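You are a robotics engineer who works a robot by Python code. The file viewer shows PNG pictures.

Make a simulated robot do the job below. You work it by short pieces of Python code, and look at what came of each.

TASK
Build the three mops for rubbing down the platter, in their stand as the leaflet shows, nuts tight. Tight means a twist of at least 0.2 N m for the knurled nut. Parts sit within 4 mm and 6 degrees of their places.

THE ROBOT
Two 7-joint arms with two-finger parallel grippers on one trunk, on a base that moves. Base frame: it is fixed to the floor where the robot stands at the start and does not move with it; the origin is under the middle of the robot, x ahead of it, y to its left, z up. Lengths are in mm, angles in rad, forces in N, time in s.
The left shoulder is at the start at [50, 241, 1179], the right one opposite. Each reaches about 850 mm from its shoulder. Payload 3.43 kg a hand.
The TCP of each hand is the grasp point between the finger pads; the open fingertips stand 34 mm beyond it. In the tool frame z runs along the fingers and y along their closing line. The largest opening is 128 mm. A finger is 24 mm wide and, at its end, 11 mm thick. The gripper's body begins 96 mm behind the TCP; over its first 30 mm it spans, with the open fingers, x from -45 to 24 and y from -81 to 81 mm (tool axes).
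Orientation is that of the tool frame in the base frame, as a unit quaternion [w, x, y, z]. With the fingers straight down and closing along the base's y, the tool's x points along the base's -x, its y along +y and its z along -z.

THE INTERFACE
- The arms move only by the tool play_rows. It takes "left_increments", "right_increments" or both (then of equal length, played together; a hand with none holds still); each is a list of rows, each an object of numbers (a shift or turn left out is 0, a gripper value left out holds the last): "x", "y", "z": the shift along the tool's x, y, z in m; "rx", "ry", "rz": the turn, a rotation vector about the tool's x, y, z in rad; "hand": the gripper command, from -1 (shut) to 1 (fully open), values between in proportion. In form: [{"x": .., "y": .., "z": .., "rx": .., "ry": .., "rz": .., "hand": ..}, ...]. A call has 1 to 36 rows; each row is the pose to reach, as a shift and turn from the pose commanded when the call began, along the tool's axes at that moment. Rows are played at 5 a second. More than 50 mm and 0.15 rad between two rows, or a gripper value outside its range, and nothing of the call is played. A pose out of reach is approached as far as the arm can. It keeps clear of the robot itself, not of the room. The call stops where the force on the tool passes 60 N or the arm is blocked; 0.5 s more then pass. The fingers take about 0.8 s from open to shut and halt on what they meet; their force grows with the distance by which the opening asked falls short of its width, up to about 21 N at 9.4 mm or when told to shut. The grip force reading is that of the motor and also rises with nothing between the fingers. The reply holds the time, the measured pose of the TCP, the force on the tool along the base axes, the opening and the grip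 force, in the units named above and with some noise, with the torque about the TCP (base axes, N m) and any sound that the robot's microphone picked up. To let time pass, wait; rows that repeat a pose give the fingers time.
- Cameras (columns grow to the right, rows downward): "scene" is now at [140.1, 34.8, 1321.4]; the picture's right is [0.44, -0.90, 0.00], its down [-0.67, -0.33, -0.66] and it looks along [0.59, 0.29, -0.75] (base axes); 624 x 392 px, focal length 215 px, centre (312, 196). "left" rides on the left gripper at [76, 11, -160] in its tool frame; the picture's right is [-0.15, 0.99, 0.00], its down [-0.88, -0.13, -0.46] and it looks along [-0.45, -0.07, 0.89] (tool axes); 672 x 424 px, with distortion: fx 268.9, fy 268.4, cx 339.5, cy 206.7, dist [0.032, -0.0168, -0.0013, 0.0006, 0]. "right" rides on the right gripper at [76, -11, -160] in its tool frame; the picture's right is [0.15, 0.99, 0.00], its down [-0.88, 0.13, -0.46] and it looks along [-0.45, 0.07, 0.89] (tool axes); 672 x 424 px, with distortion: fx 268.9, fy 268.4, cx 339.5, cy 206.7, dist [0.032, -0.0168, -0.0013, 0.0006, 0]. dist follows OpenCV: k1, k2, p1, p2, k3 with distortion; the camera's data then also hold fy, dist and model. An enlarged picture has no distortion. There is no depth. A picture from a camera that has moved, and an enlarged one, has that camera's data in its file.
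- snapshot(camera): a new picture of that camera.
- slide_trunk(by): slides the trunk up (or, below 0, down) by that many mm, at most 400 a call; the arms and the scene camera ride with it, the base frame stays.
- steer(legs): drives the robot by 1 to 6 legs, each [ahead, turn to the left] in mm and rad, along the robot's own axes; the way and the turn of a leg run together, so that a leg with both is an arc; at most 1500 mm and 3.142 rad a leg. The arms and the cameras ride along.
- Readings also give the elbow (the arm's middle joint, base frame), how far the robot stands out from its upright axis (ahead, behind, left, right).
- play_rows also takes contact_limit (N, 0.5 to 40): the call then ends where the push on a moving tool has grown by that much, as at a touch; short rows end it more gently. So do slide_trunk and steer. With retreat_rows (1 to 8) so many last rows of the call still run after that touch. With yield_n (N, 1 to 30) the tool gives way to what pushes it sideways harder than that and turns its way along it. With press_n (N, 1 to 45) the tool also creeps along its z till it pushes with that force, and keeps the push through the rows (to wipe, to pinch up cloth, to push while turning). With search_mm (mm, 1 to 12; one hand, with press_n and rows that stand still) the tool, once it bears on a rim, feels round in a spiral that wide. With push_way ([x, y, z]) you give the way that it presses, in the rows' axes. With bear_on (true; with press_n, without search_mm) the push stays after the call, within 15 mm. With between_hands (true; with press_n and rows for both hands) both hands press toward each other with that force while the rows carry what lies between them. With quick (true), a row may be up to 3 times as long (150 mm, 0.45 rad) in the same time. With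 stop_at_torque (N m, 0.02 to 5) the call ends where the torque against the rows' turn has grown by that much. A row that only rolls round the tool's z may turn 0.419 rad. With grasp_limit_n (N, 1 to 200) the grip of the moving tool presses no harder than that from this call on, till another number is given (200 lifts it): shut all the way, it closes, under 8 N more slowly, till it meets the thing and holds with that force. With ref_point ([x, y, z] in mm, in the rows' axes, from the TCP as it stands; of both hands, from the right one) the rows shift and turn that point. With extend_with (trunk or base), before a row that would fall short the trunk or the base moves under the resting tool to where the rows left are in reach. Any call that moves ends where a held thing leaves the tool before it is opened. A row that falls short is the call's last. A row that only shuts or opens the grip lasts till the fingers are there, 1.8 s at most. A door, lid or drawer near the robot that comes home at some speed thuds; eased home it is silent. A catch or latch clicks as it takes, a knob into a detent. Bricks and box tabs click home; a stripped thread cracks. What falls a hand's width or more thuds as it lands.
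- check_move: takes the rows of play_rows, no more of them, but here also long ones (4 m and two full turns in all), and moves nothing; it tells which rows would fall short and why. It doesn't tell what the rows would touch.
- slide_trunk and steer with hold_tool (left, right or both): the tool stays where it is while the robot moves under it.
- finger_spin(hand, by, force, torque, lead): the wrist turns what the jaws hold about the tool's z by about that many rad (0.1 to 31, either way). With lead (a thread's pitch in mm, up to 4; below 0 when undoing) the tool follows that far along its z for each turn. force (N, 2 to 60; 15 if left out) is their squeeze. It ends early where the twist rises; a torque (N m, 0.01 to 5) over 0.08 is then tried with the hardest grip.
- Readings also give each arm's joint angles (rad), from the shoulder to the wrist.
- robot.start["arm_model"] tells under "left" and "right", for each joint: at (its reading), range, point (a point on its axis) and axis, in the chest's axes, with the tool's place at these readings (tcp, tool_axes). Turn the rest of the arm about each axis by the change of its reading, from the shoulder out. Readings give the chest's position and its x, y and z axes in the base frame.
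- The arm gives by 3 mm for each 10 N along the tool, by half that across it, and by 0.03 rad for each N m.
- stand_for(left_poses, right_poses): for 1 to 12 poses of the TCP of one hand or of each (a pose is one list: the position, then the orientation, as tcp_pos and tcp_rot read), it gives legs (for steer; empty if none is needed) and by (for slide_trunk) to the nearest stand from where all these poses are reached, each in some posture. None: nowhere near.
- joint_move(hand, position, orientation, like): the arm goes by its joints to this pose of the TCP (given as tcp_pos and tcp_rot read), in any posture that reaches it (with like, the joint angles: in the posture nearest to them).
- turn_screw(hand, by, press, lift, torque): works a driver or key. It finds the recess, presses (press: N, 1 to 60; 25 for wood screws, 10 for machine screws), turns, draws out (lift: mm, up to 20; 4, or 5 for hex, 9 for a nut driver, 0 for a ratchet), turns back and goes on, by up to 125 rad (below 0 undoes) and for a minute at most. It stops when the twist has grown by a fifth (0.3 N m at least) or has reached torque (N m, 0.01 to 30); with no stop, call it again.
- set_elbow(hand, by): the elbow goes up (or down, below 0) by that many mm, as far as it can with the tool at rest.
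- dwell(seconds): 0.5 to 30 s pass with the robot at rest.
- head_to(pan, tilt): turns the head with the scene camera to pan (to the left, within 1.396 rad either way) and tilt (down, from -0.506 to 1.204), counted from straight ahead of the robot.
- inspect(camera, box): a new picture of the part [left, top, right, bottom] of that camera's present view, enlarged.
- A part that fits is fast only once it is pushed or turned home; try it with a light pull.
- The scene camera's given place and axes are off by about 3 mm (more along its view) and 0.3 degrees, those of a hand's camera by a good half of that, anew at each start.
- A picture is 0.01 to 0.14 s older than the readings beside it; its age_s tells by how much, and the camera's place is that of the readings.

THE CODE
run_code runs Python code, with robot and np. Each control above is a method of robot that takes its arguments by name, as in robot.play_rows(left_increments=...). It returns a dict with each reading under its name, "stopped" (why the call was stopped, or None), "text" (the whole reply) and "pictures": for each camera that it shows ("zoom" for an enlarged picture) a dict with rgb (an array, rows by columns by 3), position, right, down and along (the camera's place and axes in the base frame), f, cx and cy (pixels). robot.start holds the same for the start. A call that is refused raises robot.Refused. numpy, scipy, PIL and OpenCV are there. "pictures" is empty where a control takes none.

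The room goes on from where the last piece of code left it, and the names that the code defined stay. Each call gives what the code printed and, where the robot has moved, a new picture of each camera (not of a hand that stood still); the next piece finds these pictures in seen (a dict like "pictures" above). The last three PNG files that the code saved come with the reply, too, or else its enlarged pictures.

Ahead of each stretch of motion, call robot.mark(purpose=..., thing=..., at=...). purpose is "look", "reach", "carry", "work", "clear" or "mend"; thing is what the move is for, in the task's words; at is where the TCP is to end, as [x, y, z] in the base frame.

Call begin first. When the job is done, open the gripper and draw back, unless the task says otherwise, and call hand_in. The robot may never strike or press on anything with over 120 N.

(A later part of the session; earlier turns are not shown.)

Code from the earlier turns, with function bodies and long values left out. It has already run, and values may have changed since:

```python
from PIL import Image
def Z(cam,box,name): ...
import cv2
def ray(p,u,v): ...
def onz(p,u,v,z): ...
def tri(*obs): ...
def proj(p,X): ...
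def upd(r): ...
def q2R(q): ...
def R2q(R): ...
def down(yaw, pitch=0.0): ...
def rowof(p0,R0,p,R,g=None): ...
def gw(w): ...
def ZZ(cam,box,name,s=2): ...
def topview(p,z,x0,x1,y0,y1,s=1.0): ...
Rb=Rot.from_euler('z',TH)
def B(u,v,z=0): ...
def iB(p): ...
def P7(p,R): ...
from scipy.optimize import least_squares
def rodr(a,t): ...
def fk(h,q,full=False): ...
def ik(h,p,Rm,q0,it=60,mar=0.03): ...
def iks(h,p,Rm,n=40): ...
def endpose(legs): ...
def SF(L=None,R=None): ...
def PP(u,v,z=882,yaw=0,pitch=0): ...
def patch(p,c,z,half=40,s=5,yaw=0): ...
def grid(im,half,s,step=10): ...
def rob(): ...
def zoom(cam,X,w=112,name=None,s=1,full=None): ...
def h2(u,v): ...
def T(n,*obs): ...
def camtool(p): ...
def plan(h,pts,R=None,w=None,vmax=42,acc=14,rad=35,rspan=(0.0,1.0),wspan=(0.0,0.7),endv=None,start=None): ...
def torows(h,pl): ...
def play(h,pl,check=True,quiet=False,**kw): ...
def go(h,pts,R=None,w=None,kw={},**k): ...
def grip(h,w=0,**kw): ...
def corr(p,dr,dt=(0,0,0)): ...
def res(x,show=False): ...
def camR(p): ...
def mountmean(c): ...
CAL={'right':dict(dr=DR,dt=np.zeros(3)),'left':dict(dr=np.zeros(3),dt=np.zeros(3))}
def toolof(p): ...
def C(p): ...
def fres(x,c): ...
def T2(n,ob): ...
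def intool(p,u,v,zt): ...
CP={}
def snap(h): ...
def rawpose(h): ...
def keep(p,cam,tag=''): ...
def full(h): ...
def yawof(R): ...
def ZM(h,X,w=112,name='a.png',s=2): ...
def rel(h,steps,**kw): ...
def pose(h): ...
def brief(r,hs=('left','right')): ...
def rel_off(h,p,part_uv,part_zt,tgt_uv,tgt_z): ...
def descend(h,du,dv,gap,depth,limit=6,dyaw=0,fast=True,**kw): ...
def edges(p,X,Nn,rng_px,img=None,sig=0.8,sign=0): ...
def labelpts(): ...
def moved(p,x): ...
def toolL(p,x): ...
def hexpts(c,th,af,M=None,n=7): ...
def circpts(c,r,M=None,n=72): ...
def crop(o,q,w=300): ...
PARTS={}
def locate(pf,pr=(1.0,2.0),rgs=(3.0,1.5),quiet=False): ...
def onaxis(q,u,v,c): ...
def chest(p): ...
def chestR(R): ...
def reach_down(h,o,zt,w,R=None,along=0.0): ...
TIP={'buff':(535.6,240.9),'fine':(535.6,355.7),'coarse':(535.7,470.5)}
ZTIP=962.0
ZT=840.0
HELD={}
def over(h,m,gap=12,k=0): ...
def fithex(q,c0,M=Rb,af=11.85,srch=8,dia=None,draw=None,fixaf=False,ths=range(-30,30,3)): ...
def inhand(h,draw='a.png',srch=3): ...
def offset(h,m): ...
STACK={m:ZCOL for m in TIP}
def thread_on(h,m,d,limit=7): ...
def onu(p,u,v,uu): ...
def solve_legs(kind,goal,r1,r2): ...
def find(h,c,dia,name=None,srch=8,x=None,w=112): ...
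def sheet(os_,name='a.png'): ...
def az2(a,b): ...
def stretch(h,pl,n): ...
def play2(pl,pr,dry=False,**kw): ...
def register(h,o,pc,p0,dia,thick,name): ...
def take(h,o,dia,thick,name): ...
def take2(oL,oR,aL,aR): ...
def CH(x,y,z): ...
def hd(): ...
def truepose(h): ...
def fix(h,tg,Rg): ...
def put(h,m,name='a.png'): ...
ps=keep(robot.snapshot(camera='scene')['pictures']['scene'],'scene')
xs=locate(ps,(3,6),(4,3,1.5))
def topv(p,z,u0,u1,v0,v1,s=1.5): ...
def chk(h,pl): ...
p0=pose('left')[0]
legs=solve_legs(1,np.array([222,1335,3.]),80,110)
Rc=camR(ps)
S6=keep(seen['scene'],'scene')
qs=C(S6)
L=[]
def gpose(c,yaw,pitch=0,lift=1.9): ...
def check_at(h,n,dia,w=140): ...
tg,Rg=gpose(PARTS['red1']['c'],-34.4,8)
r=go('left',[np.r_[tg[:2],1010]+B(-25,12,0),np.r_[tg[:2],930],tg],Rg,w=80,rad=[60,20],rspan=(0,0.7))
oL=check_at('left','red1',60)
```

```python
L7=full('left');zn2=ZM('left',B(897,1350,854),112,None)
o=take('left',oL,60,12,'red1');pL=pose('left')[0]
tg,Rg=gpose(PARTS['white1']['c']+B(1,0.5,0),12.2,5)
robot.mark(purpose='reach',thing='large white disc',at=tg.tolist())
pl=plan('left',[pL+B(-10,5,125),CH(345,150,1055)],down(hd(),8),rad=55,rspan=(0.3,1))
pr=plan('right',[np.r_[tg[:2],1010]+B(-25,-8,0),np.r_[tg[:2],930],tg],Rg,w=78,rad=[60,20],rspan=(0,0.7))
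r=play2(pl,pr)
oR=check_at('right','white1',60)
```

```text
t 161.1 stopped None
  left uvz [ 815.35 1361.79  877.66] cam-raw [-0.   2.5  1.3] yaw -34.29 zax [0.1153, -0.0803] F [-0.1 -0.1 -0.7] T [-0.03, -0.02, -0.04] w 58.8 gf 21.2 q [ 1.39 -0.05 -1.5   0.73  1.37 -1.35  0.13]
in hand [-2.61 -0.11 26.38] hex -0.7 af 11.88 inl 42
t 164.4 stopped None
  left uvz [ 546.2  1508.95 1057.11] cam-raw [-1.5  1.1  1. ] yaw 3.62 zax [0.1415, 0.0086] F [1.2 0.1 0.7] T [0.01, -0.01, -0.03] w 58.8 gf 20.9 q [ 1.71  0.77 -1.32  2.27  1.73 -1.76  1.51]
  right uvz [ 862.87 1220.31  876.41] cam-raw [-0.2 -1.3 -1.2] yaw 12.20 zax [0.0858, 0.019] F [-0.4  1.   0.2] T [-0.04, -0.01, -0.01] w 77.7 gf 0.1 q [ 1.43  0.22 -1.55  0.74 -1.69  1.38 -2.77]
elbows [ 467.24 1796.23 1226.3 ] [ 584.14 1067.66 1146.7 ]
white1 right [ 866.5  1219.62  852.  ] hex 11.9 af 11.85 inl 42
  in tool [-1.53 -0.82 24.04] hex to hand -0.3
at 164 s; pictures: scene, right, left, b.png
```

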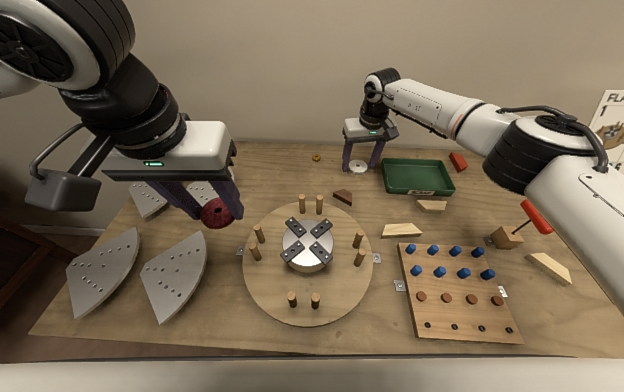

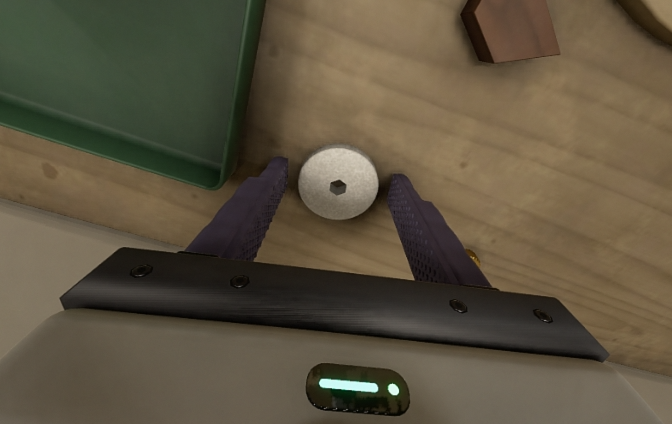

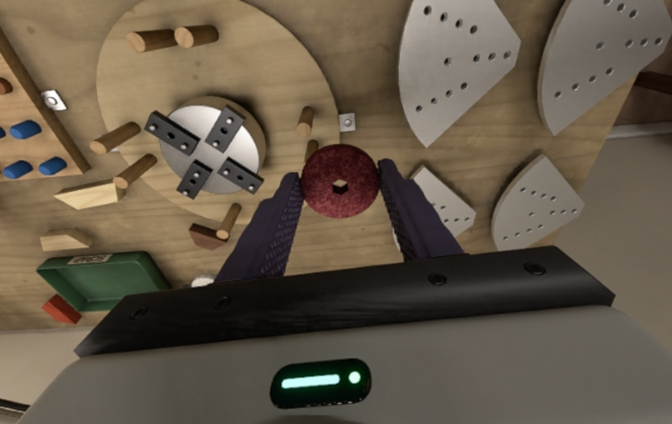

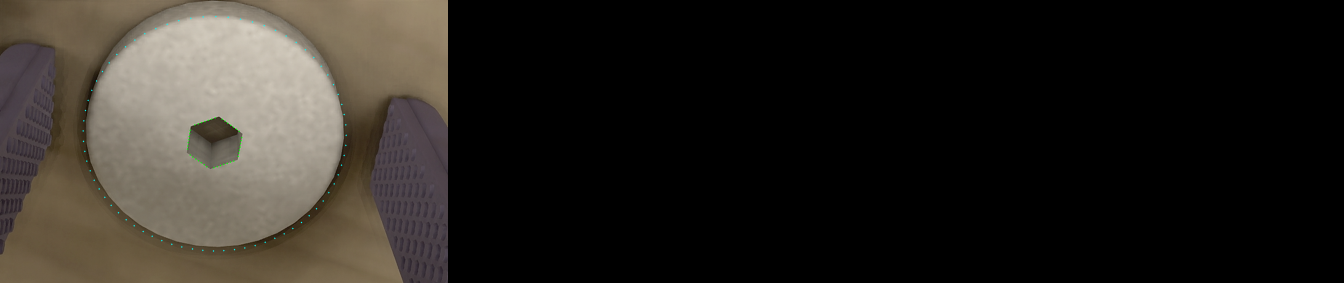

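```python
o=take('right',oR,60,12,'white1');pR=pose('right')[0]
robot.mark(purpose='carry',thing='large red and white discs',at=B(535.6,241,1010).tolist())
r=go('right',[pR+B(-10,-3,125),CH(335,-190,1055)],down(hd(),5),rad=55,rspan=(0.3,1))
legs=solve_legs(1,np.array([198,385,0.]),105,95);print(legs)
r=upd(robot.steer(legs=legs));print(r['stopped'],rob(),r['stands out']);brief(r)
a=inhand('left','');b=inhand('right','');sheet([a,b])
```

```text
t 165.6 stopped None
  right uvz [ 862.89 1220.34  876.12] cam-raw [-0.2 -1.3 -1.2] yaw 12.21 zax [0.0869, 0.0192] F [-0.8  0.6  0.6] T [-0.02, -0.02, 0.07] w 58.6 gf 20.6 q [ 1.43  0.22 -1.55  0.74 -1.69  1.38 -2.77]
in hand [-1.87 -0.15 24.53] hex -0.2 af 11.91 inl 42
t 168.7 stopped None
  right uvz [ 556.86 1168.21 1055.39] cam-raw [ 1.5  1.2 -0. ] yaw 3.86 zax [0.0849, 0.0033] F [ 0.   0.  -0.6] T [0.02, 0.0, 0.03] w 58.6 gf 21.2 q [ 1.73  0.92 -1.34  2.29 -1.34  1.76 -1.75]
[[-157.38967838902627, 1.4989493179907265], [-941.3229276783982, 0.0], [148.39536894698904, -1.5620565152314636]]
None (np.float64(187.40314180264483), np.float64(374.7482387450243), np.float64(-0.8532947432265487)) [376.0, 280.0, 507.0, 540.0]
t 181.1 stopped None
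  left uvz [ 538.52  517.77 1056.11] cam-raw [-0.7  2.9  0.8] yaw -0.92 zax [0.1409, -0.003] F [-0.5 -1.1 -0.2] T [0.05, 0.0, 0.02] w 58.8 gf 20.9 q [ 1.7   0.77 -1.32  2.27  1.72 -1.76  1.51]
  right uvz [ 524.07  179.18 1055.66] cam-raw [-0.1 -0.8  0.5] yaw -1.12 zax [0.0854, -0.0033] F [ 0.7 -0.6 -0.4] T [-0.03, -0.04, 0.0] w 58.6 gf 21.0 q [ 1.73  0.92 -1.34  2.29 -1.34  1.76 -1.74]
in hand [-2.57 -0.1  26.38] hex -0.6 af 11.90 inl 42
in hand [-1.83 -0.15 24.53] hex -0.3 af 11.91 inl 42
at 181 s; pictures: scene, right, left, a.png
```

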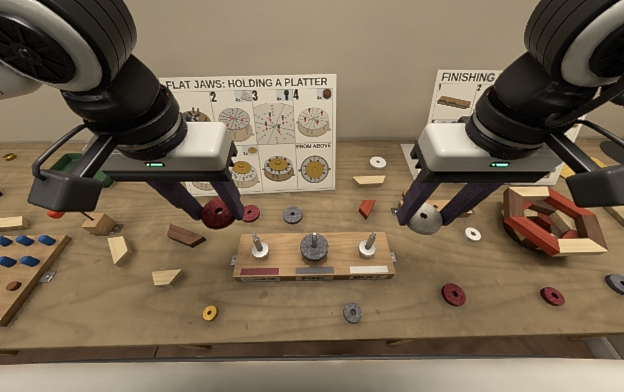

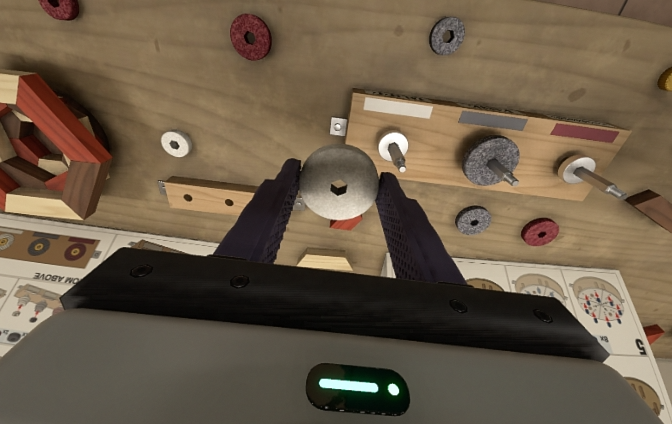

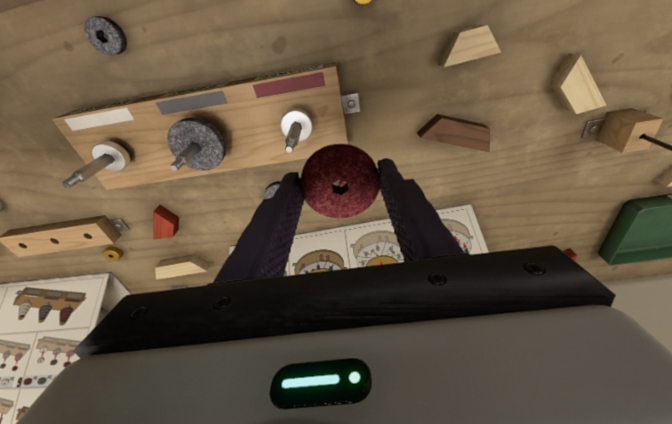

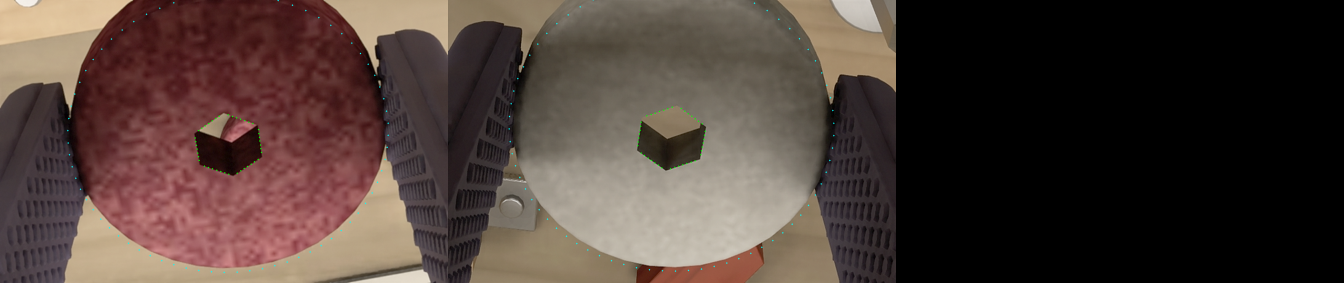

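```python
tl,Rl=fix('left',*over('left','coarse'));tr,Rr=fix('right',*over('right','buff'))
robot.mark(purpose='carry',thing='large red disc',at=tl.tolist())
r=play2(plan('left',[tl+[0,0,20],tl],Rl,vmax=25,acc=10,rad=18),plan('right',[tr+[0,0,20],tr],Rr,vmax=25,acc=10,rad=18))
e=put('left','coarse','a.png');assert abs(e)<3
robot.mark(purpose='carry',thing='large white disc',at=(tr-[0,0,74]).tolist())
e=put('right','buff','b.png')
```

```text
t 182.8 stopped None
  left uvz [ 528.2   472.12 1010.59] cam-raw [-0.6  0.6  2. ] yaw 0.77 zax [0.1404, -0.0031] F [0. 0. 0.] T [0.04, 0.02, -0.02] w 58.8 gf 20.6 q [ 1.63  0.61 -1.41  2.27  1.59 -1.7   1.69]
  right uvz [ 531.7   241.85 1009.65] cam-raw [-1.5 -0.8 -0.7] yaw 0.32 zax [0.0902, 0.0008] F [ 0.1 -0.5  0.1] T [0.0, 0.0, 0.01] w 58.6 gf 21.1 q [ 1.64  0.7  -1.43  2.25 -1.5   1.68 -1.6 ]
elbows [ 512.53  769.94 1207.2 ] [ 485.49  -58.92 1209.3 ]
in hand [-2.56 -0.1  26.38] hex -0.6 af 11.93 inl 42
locate [ 1.15 -1.02 -0.35] mrad [ 0.38 -0.15 -0.94] inl 156 rms 0.09
part [535.32 471.22 985.49] offset du 0.38 dv -0.72 gap 11.5 dyaw -0.1 tilt [-0.0, 0.003]
t 187.2 stopped stopped in row 18 (left hand): the force on the tool changed by as much as was asked; the commanded pose now lies on the row's line, as far along as the tool got
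  left uvz [529.6  471.51 936.29] cam-raw [-1.4  1.3 -0.4] yaw 0.77 zax [0.1403, -0.0033] F [-0.1 -0.1  1.1] T [0.01, -0.02, 0.05] w 58.8 gf 21.6 q [ 1.48  0.61 -1.55  2.29  1.35 -1.61  1.69]
>> ["stopped in row 18 (left hand): the force on the tool changed by as much as was asked; the commanded pose now lies on the row's line, as far along as the tool got"]
went 74.30214939194502 of 73.99219742972662
in hand [-1.83 -0.15 24.53] hex -0.2 af 11.92 inl 42
locate [0.25 0.11 1.11] mrad [-1.55  0.03 -0.33] inl 156 rms 0.14
part [535.09 241.19 986.29] offset du 0.51 dv -0.29 gap 12.3 dyaw -0.1 tilt [-0.0, 0.003]
t 191.6 stopped stopped in row 18 (right hand): the force on the tool changed by as much as was asked; the commanded pose now lies on the row's line, as far along as the tool got
  right uvz [532.71 241.08 935.41] cam-raw [-0.6 -0.2 -0.6] yaw 0.32 zax [0.0903, 0.001] F [-1.1 -0.   0. ] T [-0.01, 0.01, -0.01] w 58.6 gf 20.9 q [ 1.49  0.71 -1.55  2.27 -1.73  1.58 -1.6 ]
>> ["stopped in row 18 (right hand): the force on the tool changed by as much as was asked; the commanded pose now lies on the row's line, as far along as the tool got"]
went 74.42705684530983 of 74.79270352723961
at 192 s; pictures: scene, right, left, a.png, b.png
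```

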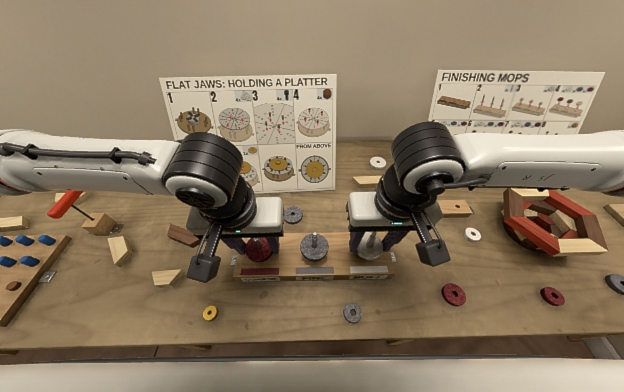

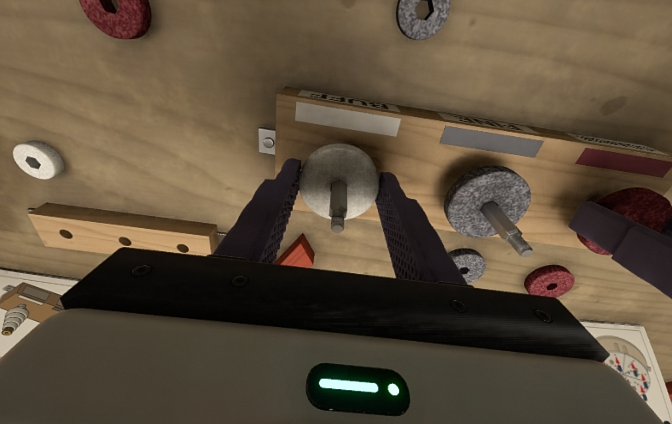

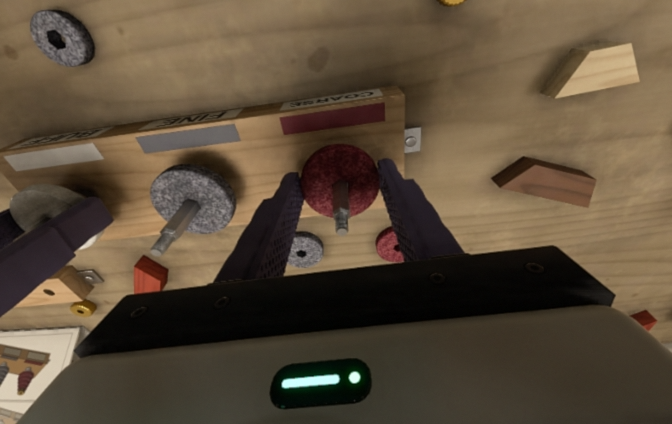

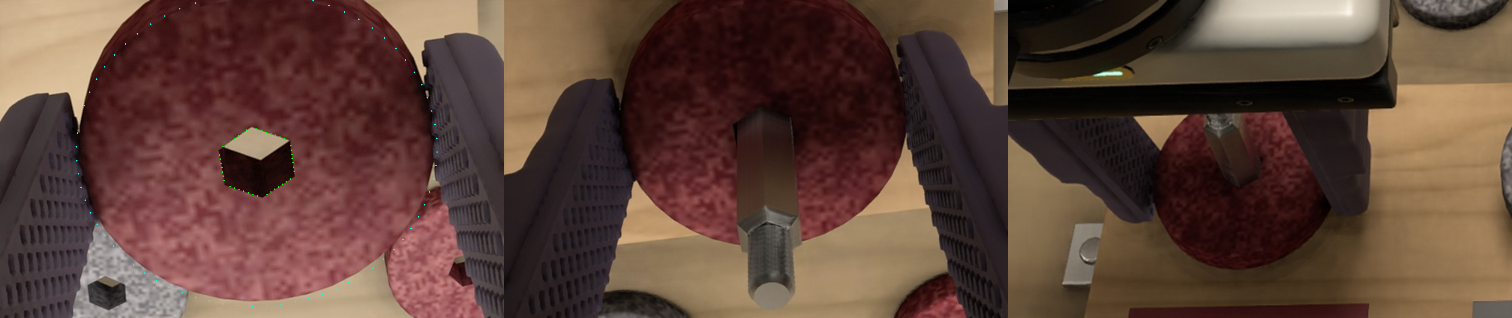

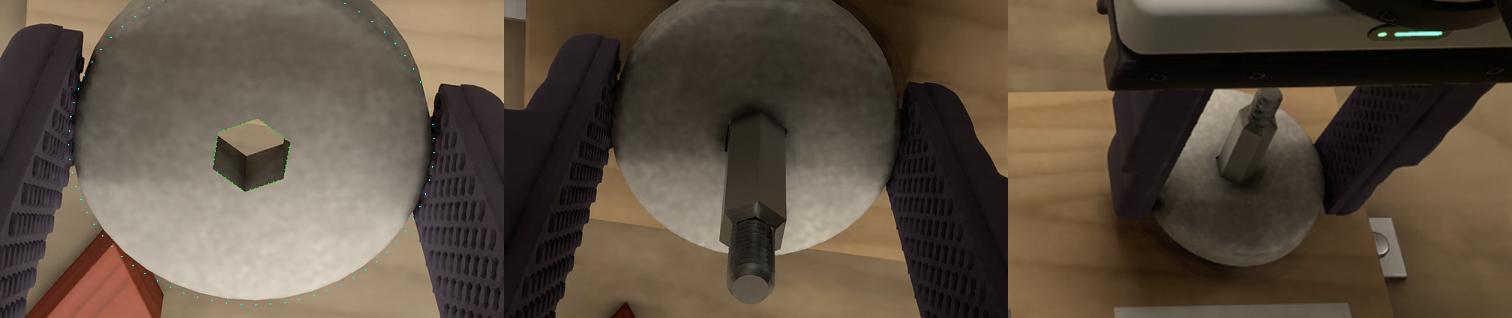

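```python
STACK['coarse']+=12;STACK['buff']+=12
def sceneloc():
    ps=keep(robot.snapshot(camera='scene')['pictures']['scene'],'scene');return locate(ps,(2,3),(3,1.5),quiet=True)
xs=sceneloc();print(xs)
PARTS['white2']=find('scene',PARTS['white2']['c'],51,'white2',x=xs,w=104)
o=find('right',PARTS['red2']['c'],51,'red2',x=locate(full('right')));assert np.linalg.norm(o['c']-PARTS['red2']['c'])<4
def open2(wl,wr):
    r=upd(robot.play_rows(left_increments=[dict(hand=gw(wl))],right_increments=[dict(hand=gw(wr))]));return r
robot.mark(purpose='clear',thing='large red and white discs',at=B(533,241,1010).tolist())
open2(72,72)
pL,pR=pose('left')[0],pose('right')[0]
tl,Rl=gpose(PARTS['red2']['c'],-20.7);tr,Rr=gpose(PARTS['white2']['c'],PARTS['white2']['th'],8)
robot.mark(purpose='reach',thing='second-size red and white discs',at=tl.tolist())
pl=plan('left',[np.r_[pL[:2],1015],np.r_[tl[:2],1000],tl],Rl,rad=[25,40],rspan=(0.25,0.7))
pr=plan('right',[np.r_[pR[:2],1020],np.r_[tr[:2],985]+B(-25,0,0),np.r_[tr[:2],915],tr],Rr,rad=[25,50,15],rspan=(0.2,0.7))
r=play2(pl,pr)
oL=check_at('left','red2',51);oR=check_at('right','white2',51);sheet([oL,oR],'b.png')
```

```text
[-0.01  0.27  0.1  -0.49 -0.02  0.7 ]
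white2 scene [851.73 139.72 852.  ] hex -20.9 af 11.40 inl 40
locate [-0.17  0.36  0.83] mrad [-2.12  0.78  0.08] inl 152 rms 0.17
red2 right [663.8  524.73 852.  ] hex -20.8 af 11.90 inl 42
t 195.7 stopped None
  left uvz [664.35 525.56 875.02] cam-raw [-2.3  0.8  1.2] yaw -20.79 zax [0.0007, 0.0002] F [0.1 0.7 0.4] T [0.01, 0.01, -0.03] w 71.5 gf 0.1 q [ 1.39  0.63 -1.56  1.68  1.42 -1.5   0.71]
  right uvz [846.18 139.44 877.49] cam-raw [ 0.4 -0.1  0.6] yaw -20.96 zax [0.1299, -0.0463] F [-0.5  0.1  0.2] T [0.0, 0.02, 0.0] w 71.8 gf 0.1 q [ 1.44  0.32 -1.55  0.75 -1.74  1.36 -2.34]
elbows [ 506.61  776.74 1136.8 ] [ 534.55   47.78 1144.3 ]
red2 left [661.61 525.76 852.  ] hex -20.9 af 11.85 inl 42
  in tool [ 1.45 -0.79 23.65] hex to hand -0.1
white2 right [855.85 137.75 852.  ] hex -21.0 af 12.05 inl 42
  in tool [-5.78  1.74 26.85] hex to hand -0.1
at 196 s; pictures: scene, right, left, b.png
```

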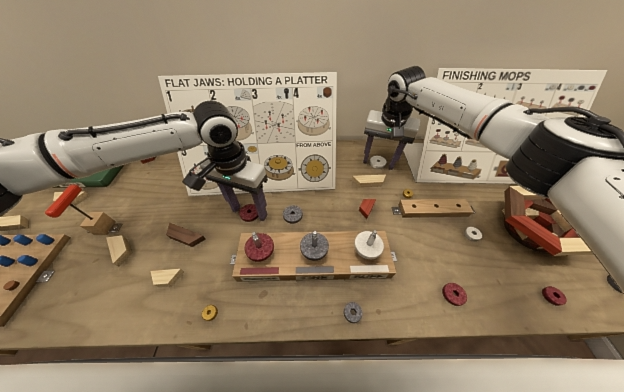

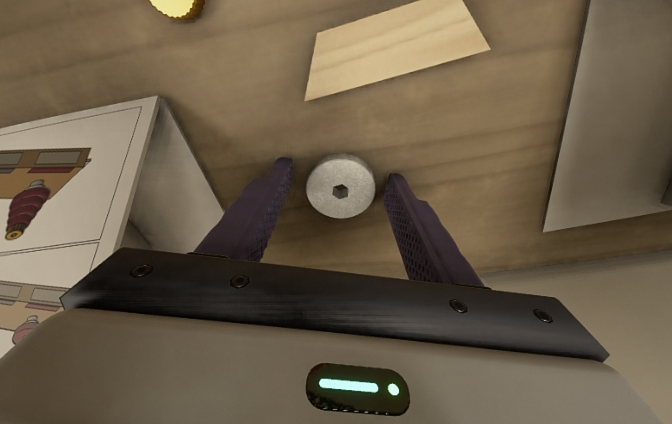

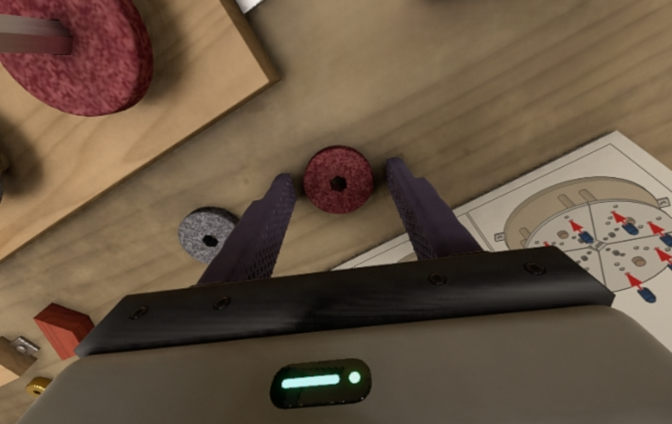

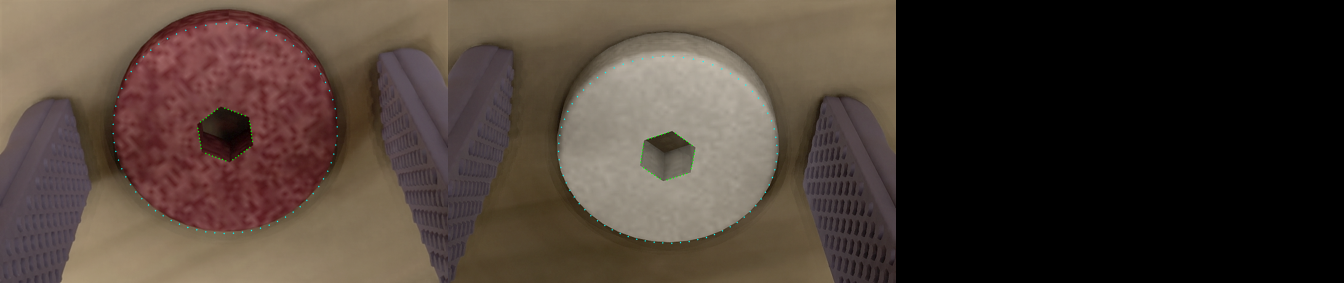

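```python
a,b=take2(oL,oR,(51,12,'red2'),(51,12,'white2'))
pL,pR=pose('left')[0],pose('right')[0]
tl,Rl=over('left','coarse');tr,Rr=over('right','buff')
robot.mark(purpose='carry',thing='second-size red and white discs',at=tl.tolist())
pl=plan('left',[np.r_[pL[:2],1030],tl+B(18,8,20),tl],Rl,rad=[45,12],rspan=(0.3,0.85))
pr=plan('right',[np.r_[pR[:2],930],pR+B(-50,5,0)+[0,0,130],tr+B(25,-8,22),tr],Rr,rad=[15,50,14],rspan=(0.3,0.85))
r=play2(pl,pr)
e=put('left','coarse','a.png');assert abs(e)<3
robot.mark(purpose='carry',thing='second-size white disc',at=(tr-[0,0,62]).tolist())
e=put('right','buff','b.png')
```

```text
t 196.9 stopped None
  left uvz [664.37 525.66 875.09] cam-raw [-2.3  0.8  1.2] yaw -20.79 zax [0.0009, 0.0001] F [-0.9 -0.4  0. ] T [0.03, 0.0, -0.04] w 50.7 gf 20.9 q [ 1.39  0.63 -1.56  1.69  1.42 -1.5   0.71]
  right uvz [845.54 139.16 876.87] cam-raw [1.2 0.3 0.3] yaw -20.94 zax [0.1291, -0.0464] F [0.5 0.2 0.2] T [0.01, -0.01, 0.01] w 50.7 gf 20.8 q [ 1.44  0.32 -1.55  0.75 -1.74  1.36 -2.34]
in hand [ 1.59 -0.06 23.06] hex -0.0 af 11.84 inl 42
in hand [-5.55 -0.03 26.2 ] hex -0.1 af 12.02 inl 42
t 200.0 stopped None
  left uvz [ 536.    469.65 1009.9 ] cam-raw [-0.5  1.3  1. ] yaw -0.03 zax [-0.0001, -0.0022] F [0.6 0.6 0.4] T [0.0, 0.01, -0.01] w 50.7 gf 21.0 q [ 1.64  0.59 -1.41  2.13  1.72 -1.7   1.56]
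  right uvz [ 526.86  242.32 1010.92] cam-raw [ 0.2 -2.   0.4] yaw -0.02 zax [0.1366, -0.0015] F [0.7 0.  0.5] T [0.01, -0.03, 0.01] w 50.7 gf 21.4 q [ 1.68  0.69 -1.44  2.29 -1.51  1.67 -1.55]
elbows [ 514.02  765.7  1203.1 ] [ 485.32  -55.19 1212.5 ]
in hand [ 1.63 -0.05 23.06] hex 0.1 af 11.91 inl 41
locate [ 0.81 -0.54 -0.18] mrad [-0.64 -0.61 -1.48] inl 156 rms 0.09
part [535.03 469.45 987.21] offset du 0.67 dv 1.05 gap 13.2 dyaw -0.0 tilt [0.0, 0.004]
t 202.5 stopped stopped in row 10 (left hand): the force on the tool changed by as much as was asked; the commanded pose now lies on the row's line, as far along as the tool got
  left uvz [537.6  470.36 980.53] cam-raw [-2.3  1.2  1.3] yaw -0.04 zax [-0.0005, -0.0026] F [0.8 0.2 0.8] T [0.01, 0.05, 0.01] w 50.7 gf 20.9 q [ 1.58  0.6  -1.46  2.14  1.64 -1.66  1.55]
>> ["stopped in row 10 (left hand): the force on the tool changed by as much as was asked; the commanded pose now lies on the row's line, as far along as the tool got"]
went 29.374555646955514 of 63.71335820929107
Traceback (most recent call last):
  File "code71", line 9, in <module>
    e=put('left','coarse','a.png');assert abs(e)<3
                                          ^^^^^^^^
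AssertionError
at 203 s; pictures: scene, right, left, a.png
```

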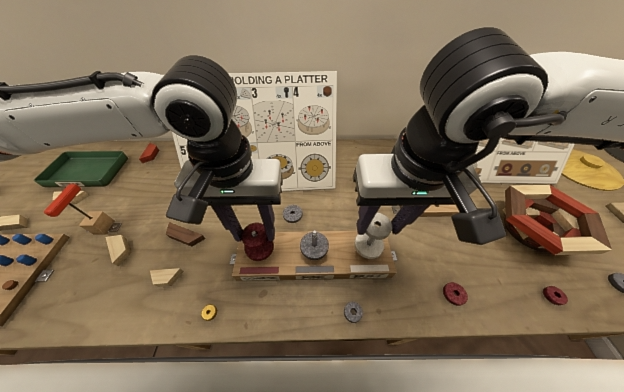

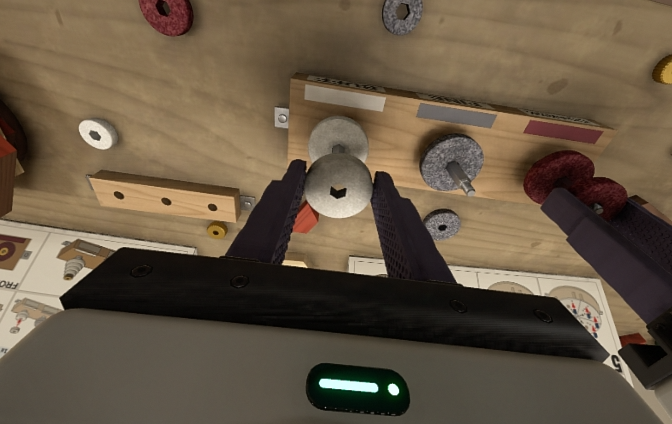

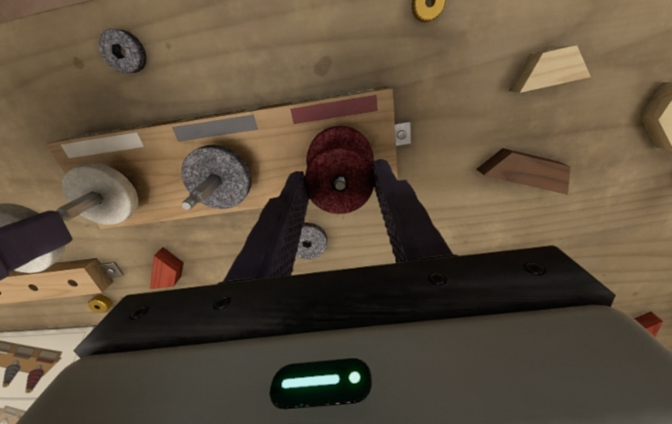

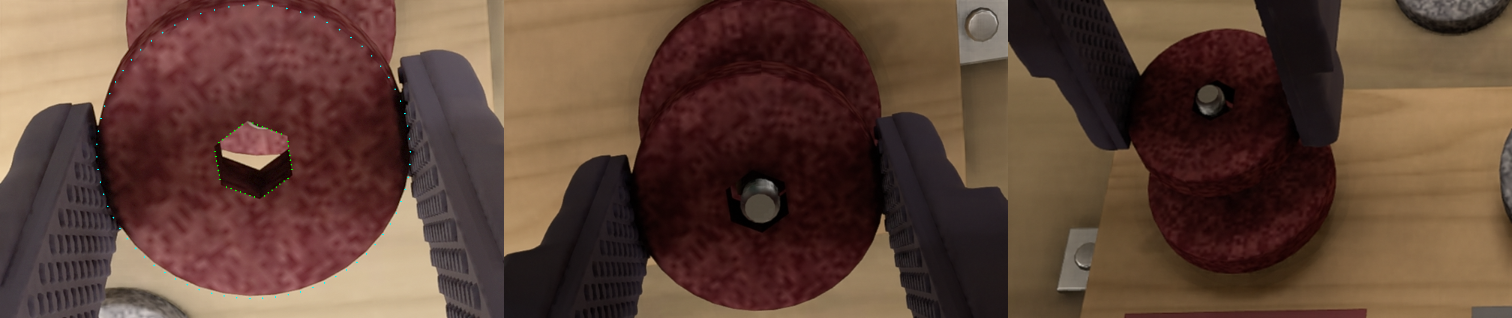

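```python
def tipfit(q,c0,r=3.0):
    q=dict(q);q['_up']=np.array([0,0,1.]);x=np.array([0,0,r]);ppm=np.linalg.norm(proj(q,c0+[0,1,0])-proj(q,c0))
    for rg in(1.0,0.5,0.3):
        X,N=circpts(c0+[x[0],x[1],0],x[2],None,36);e,n,st=edges(q,X,N,rg*ppm)
        f=lambda x:np.r_[((proj(q,circpts(c0+[x[0],x[1],0],x[2],None,36)[0])-e)*n).sum(1)/ppm/0.08*(st>1),(x[2]-r)/0.1]
        so=least_squares(f,x,loss='cauchy');x=so.x
    return c0+[x[0],x[1],0],x[2],int((abs(so.fun)<1.5).sum())
o=inhand('left','');pf=full('left');x=locate(pf,(1.5,4));tp,tR=toolL(pf,x)
z=ZM('left',tp+tR.apply(HELD['left']['c']),50,None);q=moved(C(z),x)
print('part',iB(tp+tR.apply(HELD['left']['c'])));c,rr,n=tipfit(q,B(*TIP['coarse'],ZTIP));print(iB(c),rr,n)
im=(255*(z['rgb']/255.)**0.5).astype(np.uint8)
for u,v in proj(q,circpts(c,rr,None,24)[0]):cv2.circle(im,(int(round(u)),int(round(v))),1,(0,255,0),-1)
Image.fromarray(im).resize((1344,848)).save('a.png')
z=ZM('scene',B(*TIP['coarse'],955),30,None);Image.fromarray((255*(z['rgb']/255.)**0.5).astype(np.uint8)).save('b.png')
```

```text
in hand [ 1.61 -0.05 23.06] hex -0.3 af 11.85 inl 40
locate [ 2.18 -0.93 -0.48] mrad [ 0.69  0.01 -1.2 ] inl 156 rms 0.10
part [536.96 469.97 957.6 ]
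[536.76 470.57 962.  ] 3.023927658633628 30
at 203 s; pictures: a.png, b.png
```

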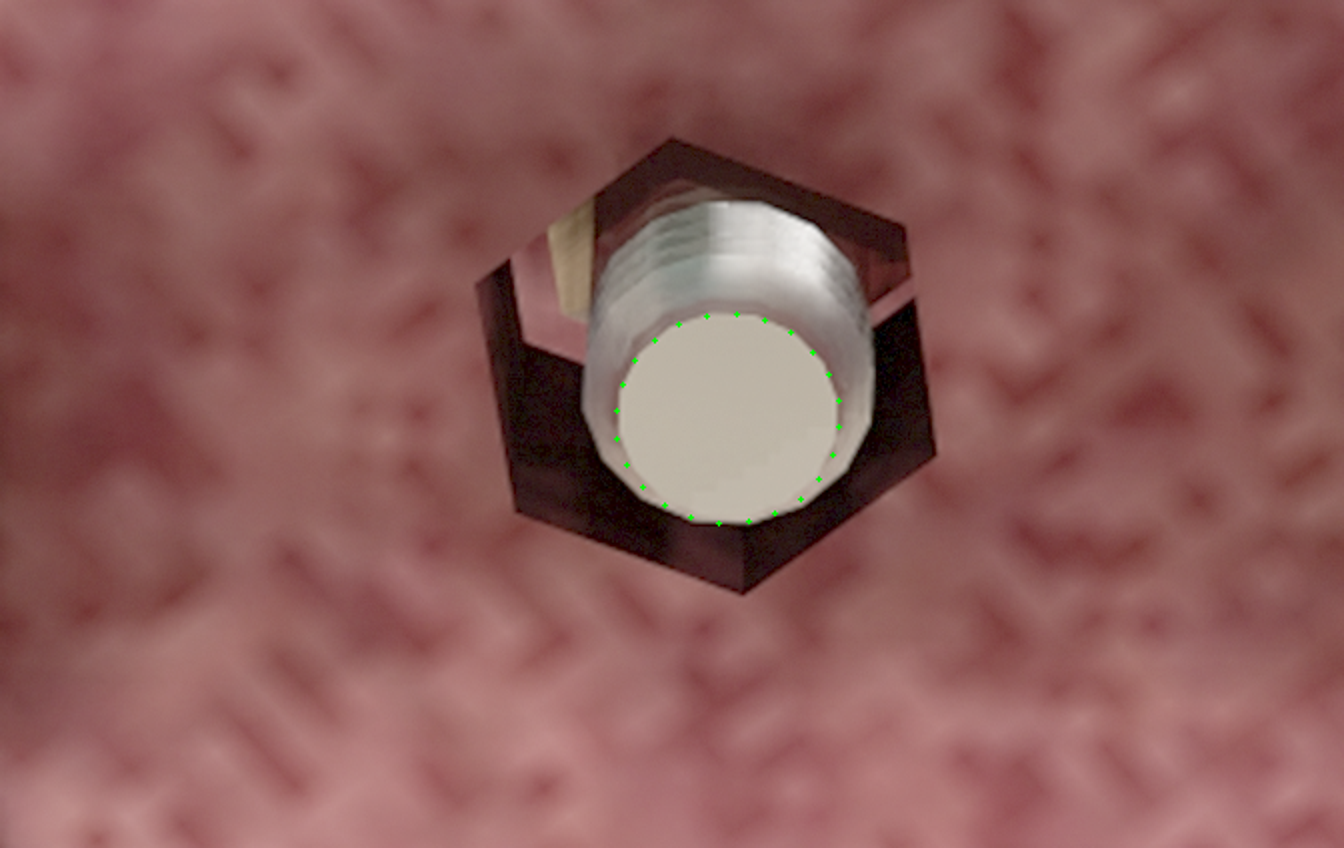

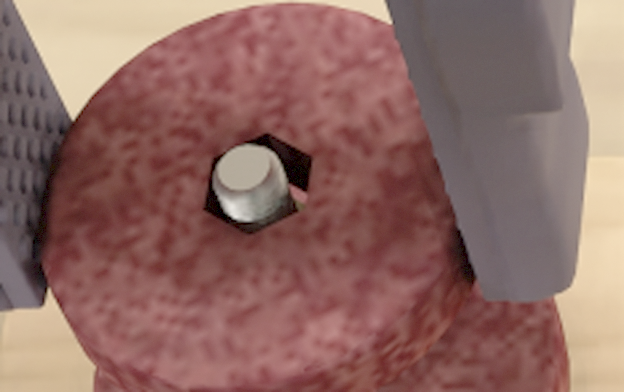

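```python
def resume(h,m,limit=7,lift=0.3):
    o=inhand(h,'');pf=full(h);x=locate(pf,(1.5,4));tp,tR=toolL(pf,x);H=HELD[h];pc=tp+tR.apply(H['c'])
    z=ZM(h,pc,50,None);c,rr,n=tipfit(moved(C(z),x),B(*TIP[m],ZTIP));d=iB(c-pc);print('tip - hole',d,rr,n)
    assert n>=20 and np.hypot(d[0],d[1])<2
    way=pc[2]-H['thick']-STACK[m];st=[(d[0],d[1],lift),(d[0],d[1],-1.5),(d[0],d[1],-4)];zz=4
    while zz<way+4:zz=min(zz+5,way+4);st.append((d[0],d[1],-zz))
    z0=pose(h)[0][2];r=rel(h,st,contact_limit=limit);e=z0-pose(h)[0][2]-way;print('went',e+way,'of',way);return e
e=resume('left','coarse');assert abs(e)<3
robot.mark(purpose='carry',thing='second-size white disc',at=(tr-[0,0,62]).tolist())
e=put('right','buff','b.png')
```

```text
in hand [ 1.61 -0.05 23.06] hex -0.3 af 11.86 inl 41
locate [ 2.18 -0.93 -0.48] mrad [ 0.69  0.01 -1.2 ] inl 156 rms 0.10
tip - hole [-0.2  0.6  4.4] 3.0238921194892323 30
t 203.9 stopped stopped in row 4 (left hand): the force on the tool changed by as much as was asked; the commanded pose now lies on the row's line, as far along as the tool got
  left uvz [538.16 471.59 980.74] cam-raw [-1.6 -1.6  0.5] yaw -0.03 zax [-0.0004, -0.0027] F [-0.6  0.6 -0.3] T [0.0, 0.0, 0.02] w 50.7 gf 21.0 q [ 1.58  0.6  -1.46  2.14  1.64 -1.66  1.55]
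>> ["stopped in row 4 (left hand): the force on the tool changed by as much as was asked; the commanded pose now lies on the row's line, as far along as the tool got"]
went -0.20833041569528632 of 34.10466321059391
Traceback (most recent call last):
  File "code73", line 9, in <module>
    e=resume('left','coarse');assert abs(e)<3
                                     ^^^^^^^^
AssertionError
at 204 s; pictures: scene, 415_zoom.png, 416_zoom.png
```

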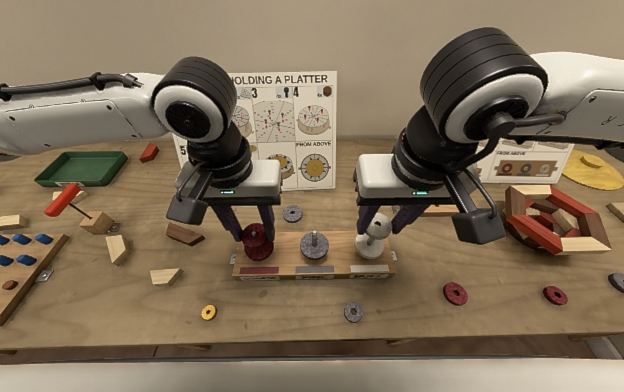

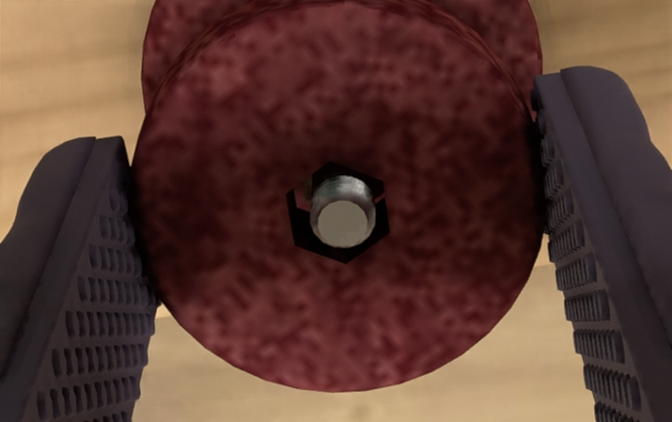

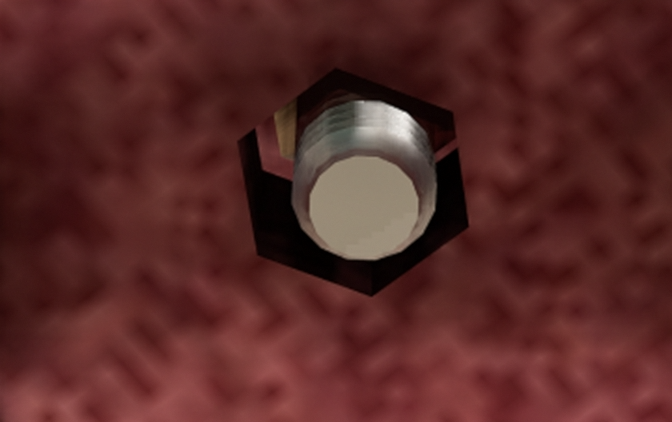

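```python
o=inhand('left','');pf=full('left');x=locate(pf,(1.5,4));tp,tR=toolL(pf,x)
z=ZM('left',tp+tR.apply(HELD['left']['c']),50,None);q=moved(C(z),x)
print('part',iB(tp+tR.apply(HELD['left']['c'])));c,rr,n=tipfit(q,B(*TIP['coarse'],ZTIP));print(iB(c),rr,n)
im=(255*(z['rgb']/255.)**0.5).astype(np.uint8)
for u,v in proj(q,circpts(c,rr,None,24)[0]):cv2.circle(im,(int(round(u)),int(round(v))),1,(0,255,0),-1)
for zz in(945.4,925):
    for u,v in proj(q,hexpts(np.r_[c[:2],zz],0,11,Rb)[0]):cv2.circle(im,(int(round(u)),int(round(v))),1,(0,255,255) if zz>930 else (255,255,0),-1)
Image.fromarray(im).resize((1344,848)).save('a.png')
z=ZM('right',B(*TIP['coarse'],935),60,None);Image.fromarray((255*(z['rgb']/255.)**0.5).astype(np.uint8)).resize((1344,848)).save('b.png')
```

```text
in hand [ 1.6  -0.05 23.06] hex -0.2 af 11.86 inl 42
locate [ 0.84 -0.64 -0.96] mrad [ 0.72 -0.28 -1.48] inl 156 rms 0.09
part [536.61 470.06 956.96]
[536.74 470.37 962.  ] 3.0172317349693056 30
at 204 s; pictures: a.png, b.png
```

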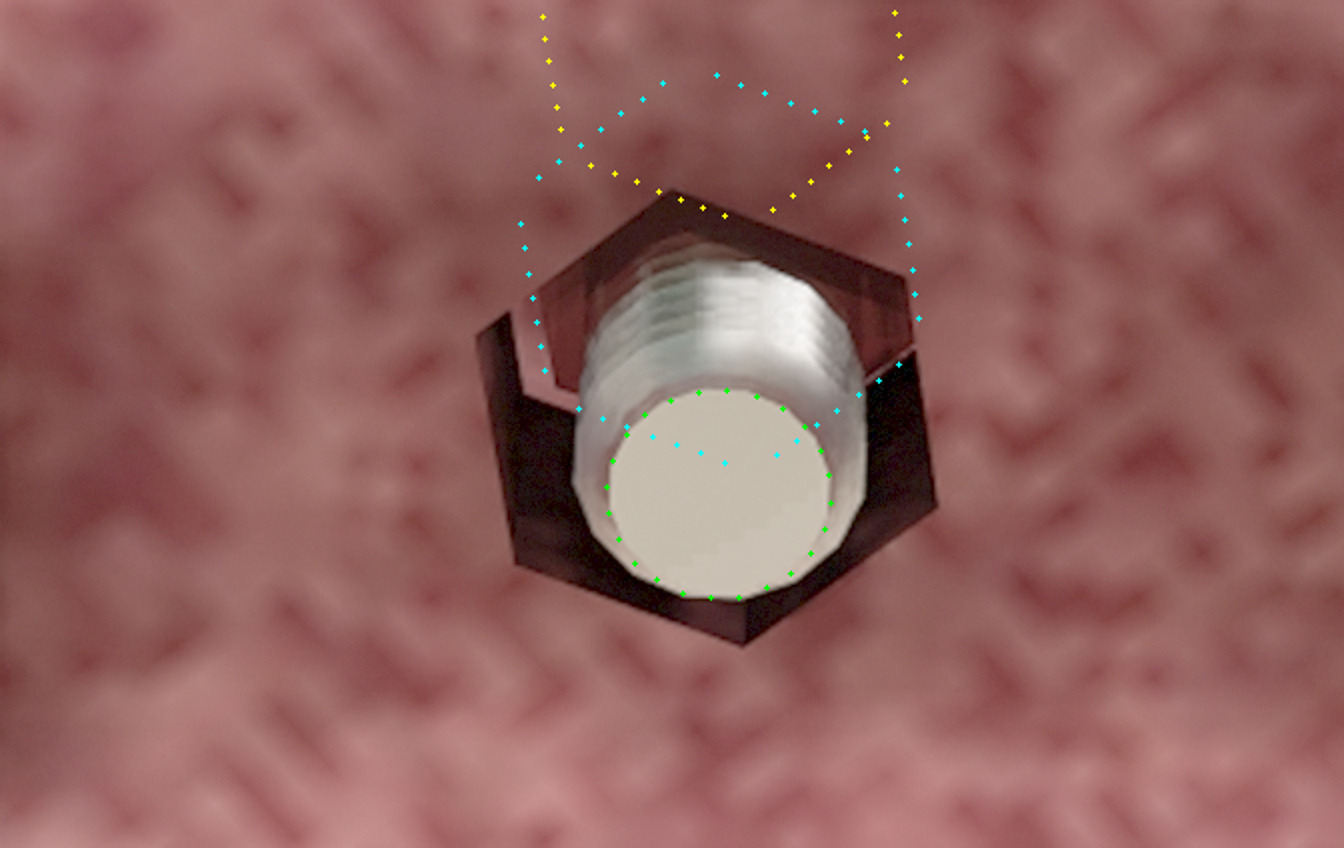

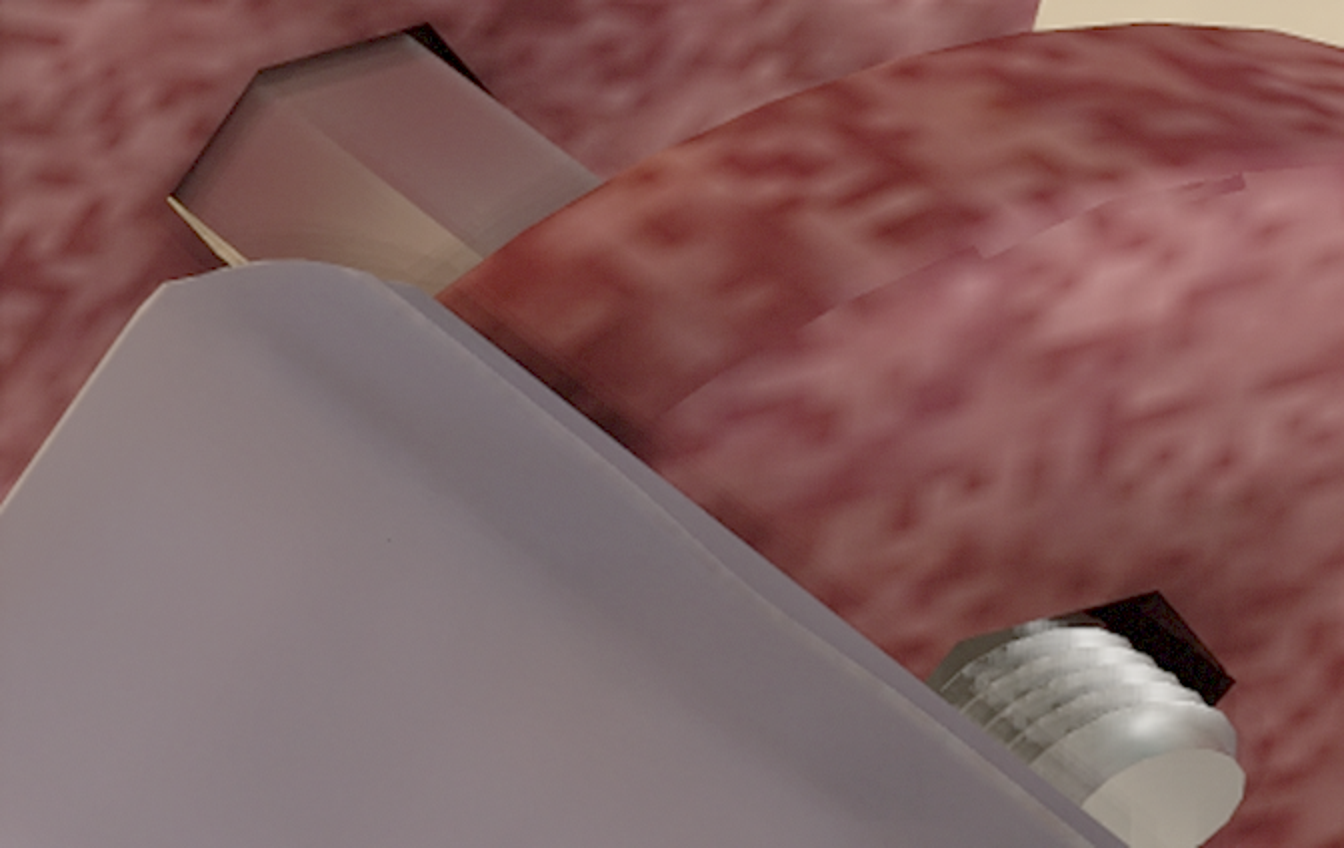

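```python
way=956.96-12-STACK['coarse'];du,dv=0.1,0.5
st=[(du,dv,1.5),(du,dv,1.0),(du,dv,-1.5),(du,dv,-4)]+[(du,dv,-z) for z in (9,14,19,24,29,34,way+4)]
z0=pose('left')[0][2];r=rel('left',st,contact_limit=9);e=z0-pose('left')[0][2]-way;print(e)
ZM('left',B(*TIP['coarse'],945),80,'a.png',1);
```

```text
t 206.9 stopped stopped in row 11 (left hand): the force on the tool changed by as much as was asked; the commanded pose now lies on the row's line, as far along as the tool got
  left uvz [537.05 471.4  947.82] cam-raw [-0.4  0.4 -0.4] yaw -0.05 zax [-0.0007, -0.0026] F [-0.9  0.2  1.2] T [0.04, 0.02, 0.01] w 50.7 gf 20.7 q [ 1.51  0.61 -1.5   2.15  1.55 -1.62  1.55]
>> ["stopped in row 11 (left hand): the force on the tool changed by as much as was asked; the commanded pose now lies on the row's line, as far along as the tool got"]
-0.5415200404155485
at 207 s; pictures: scene, left, a.png
```

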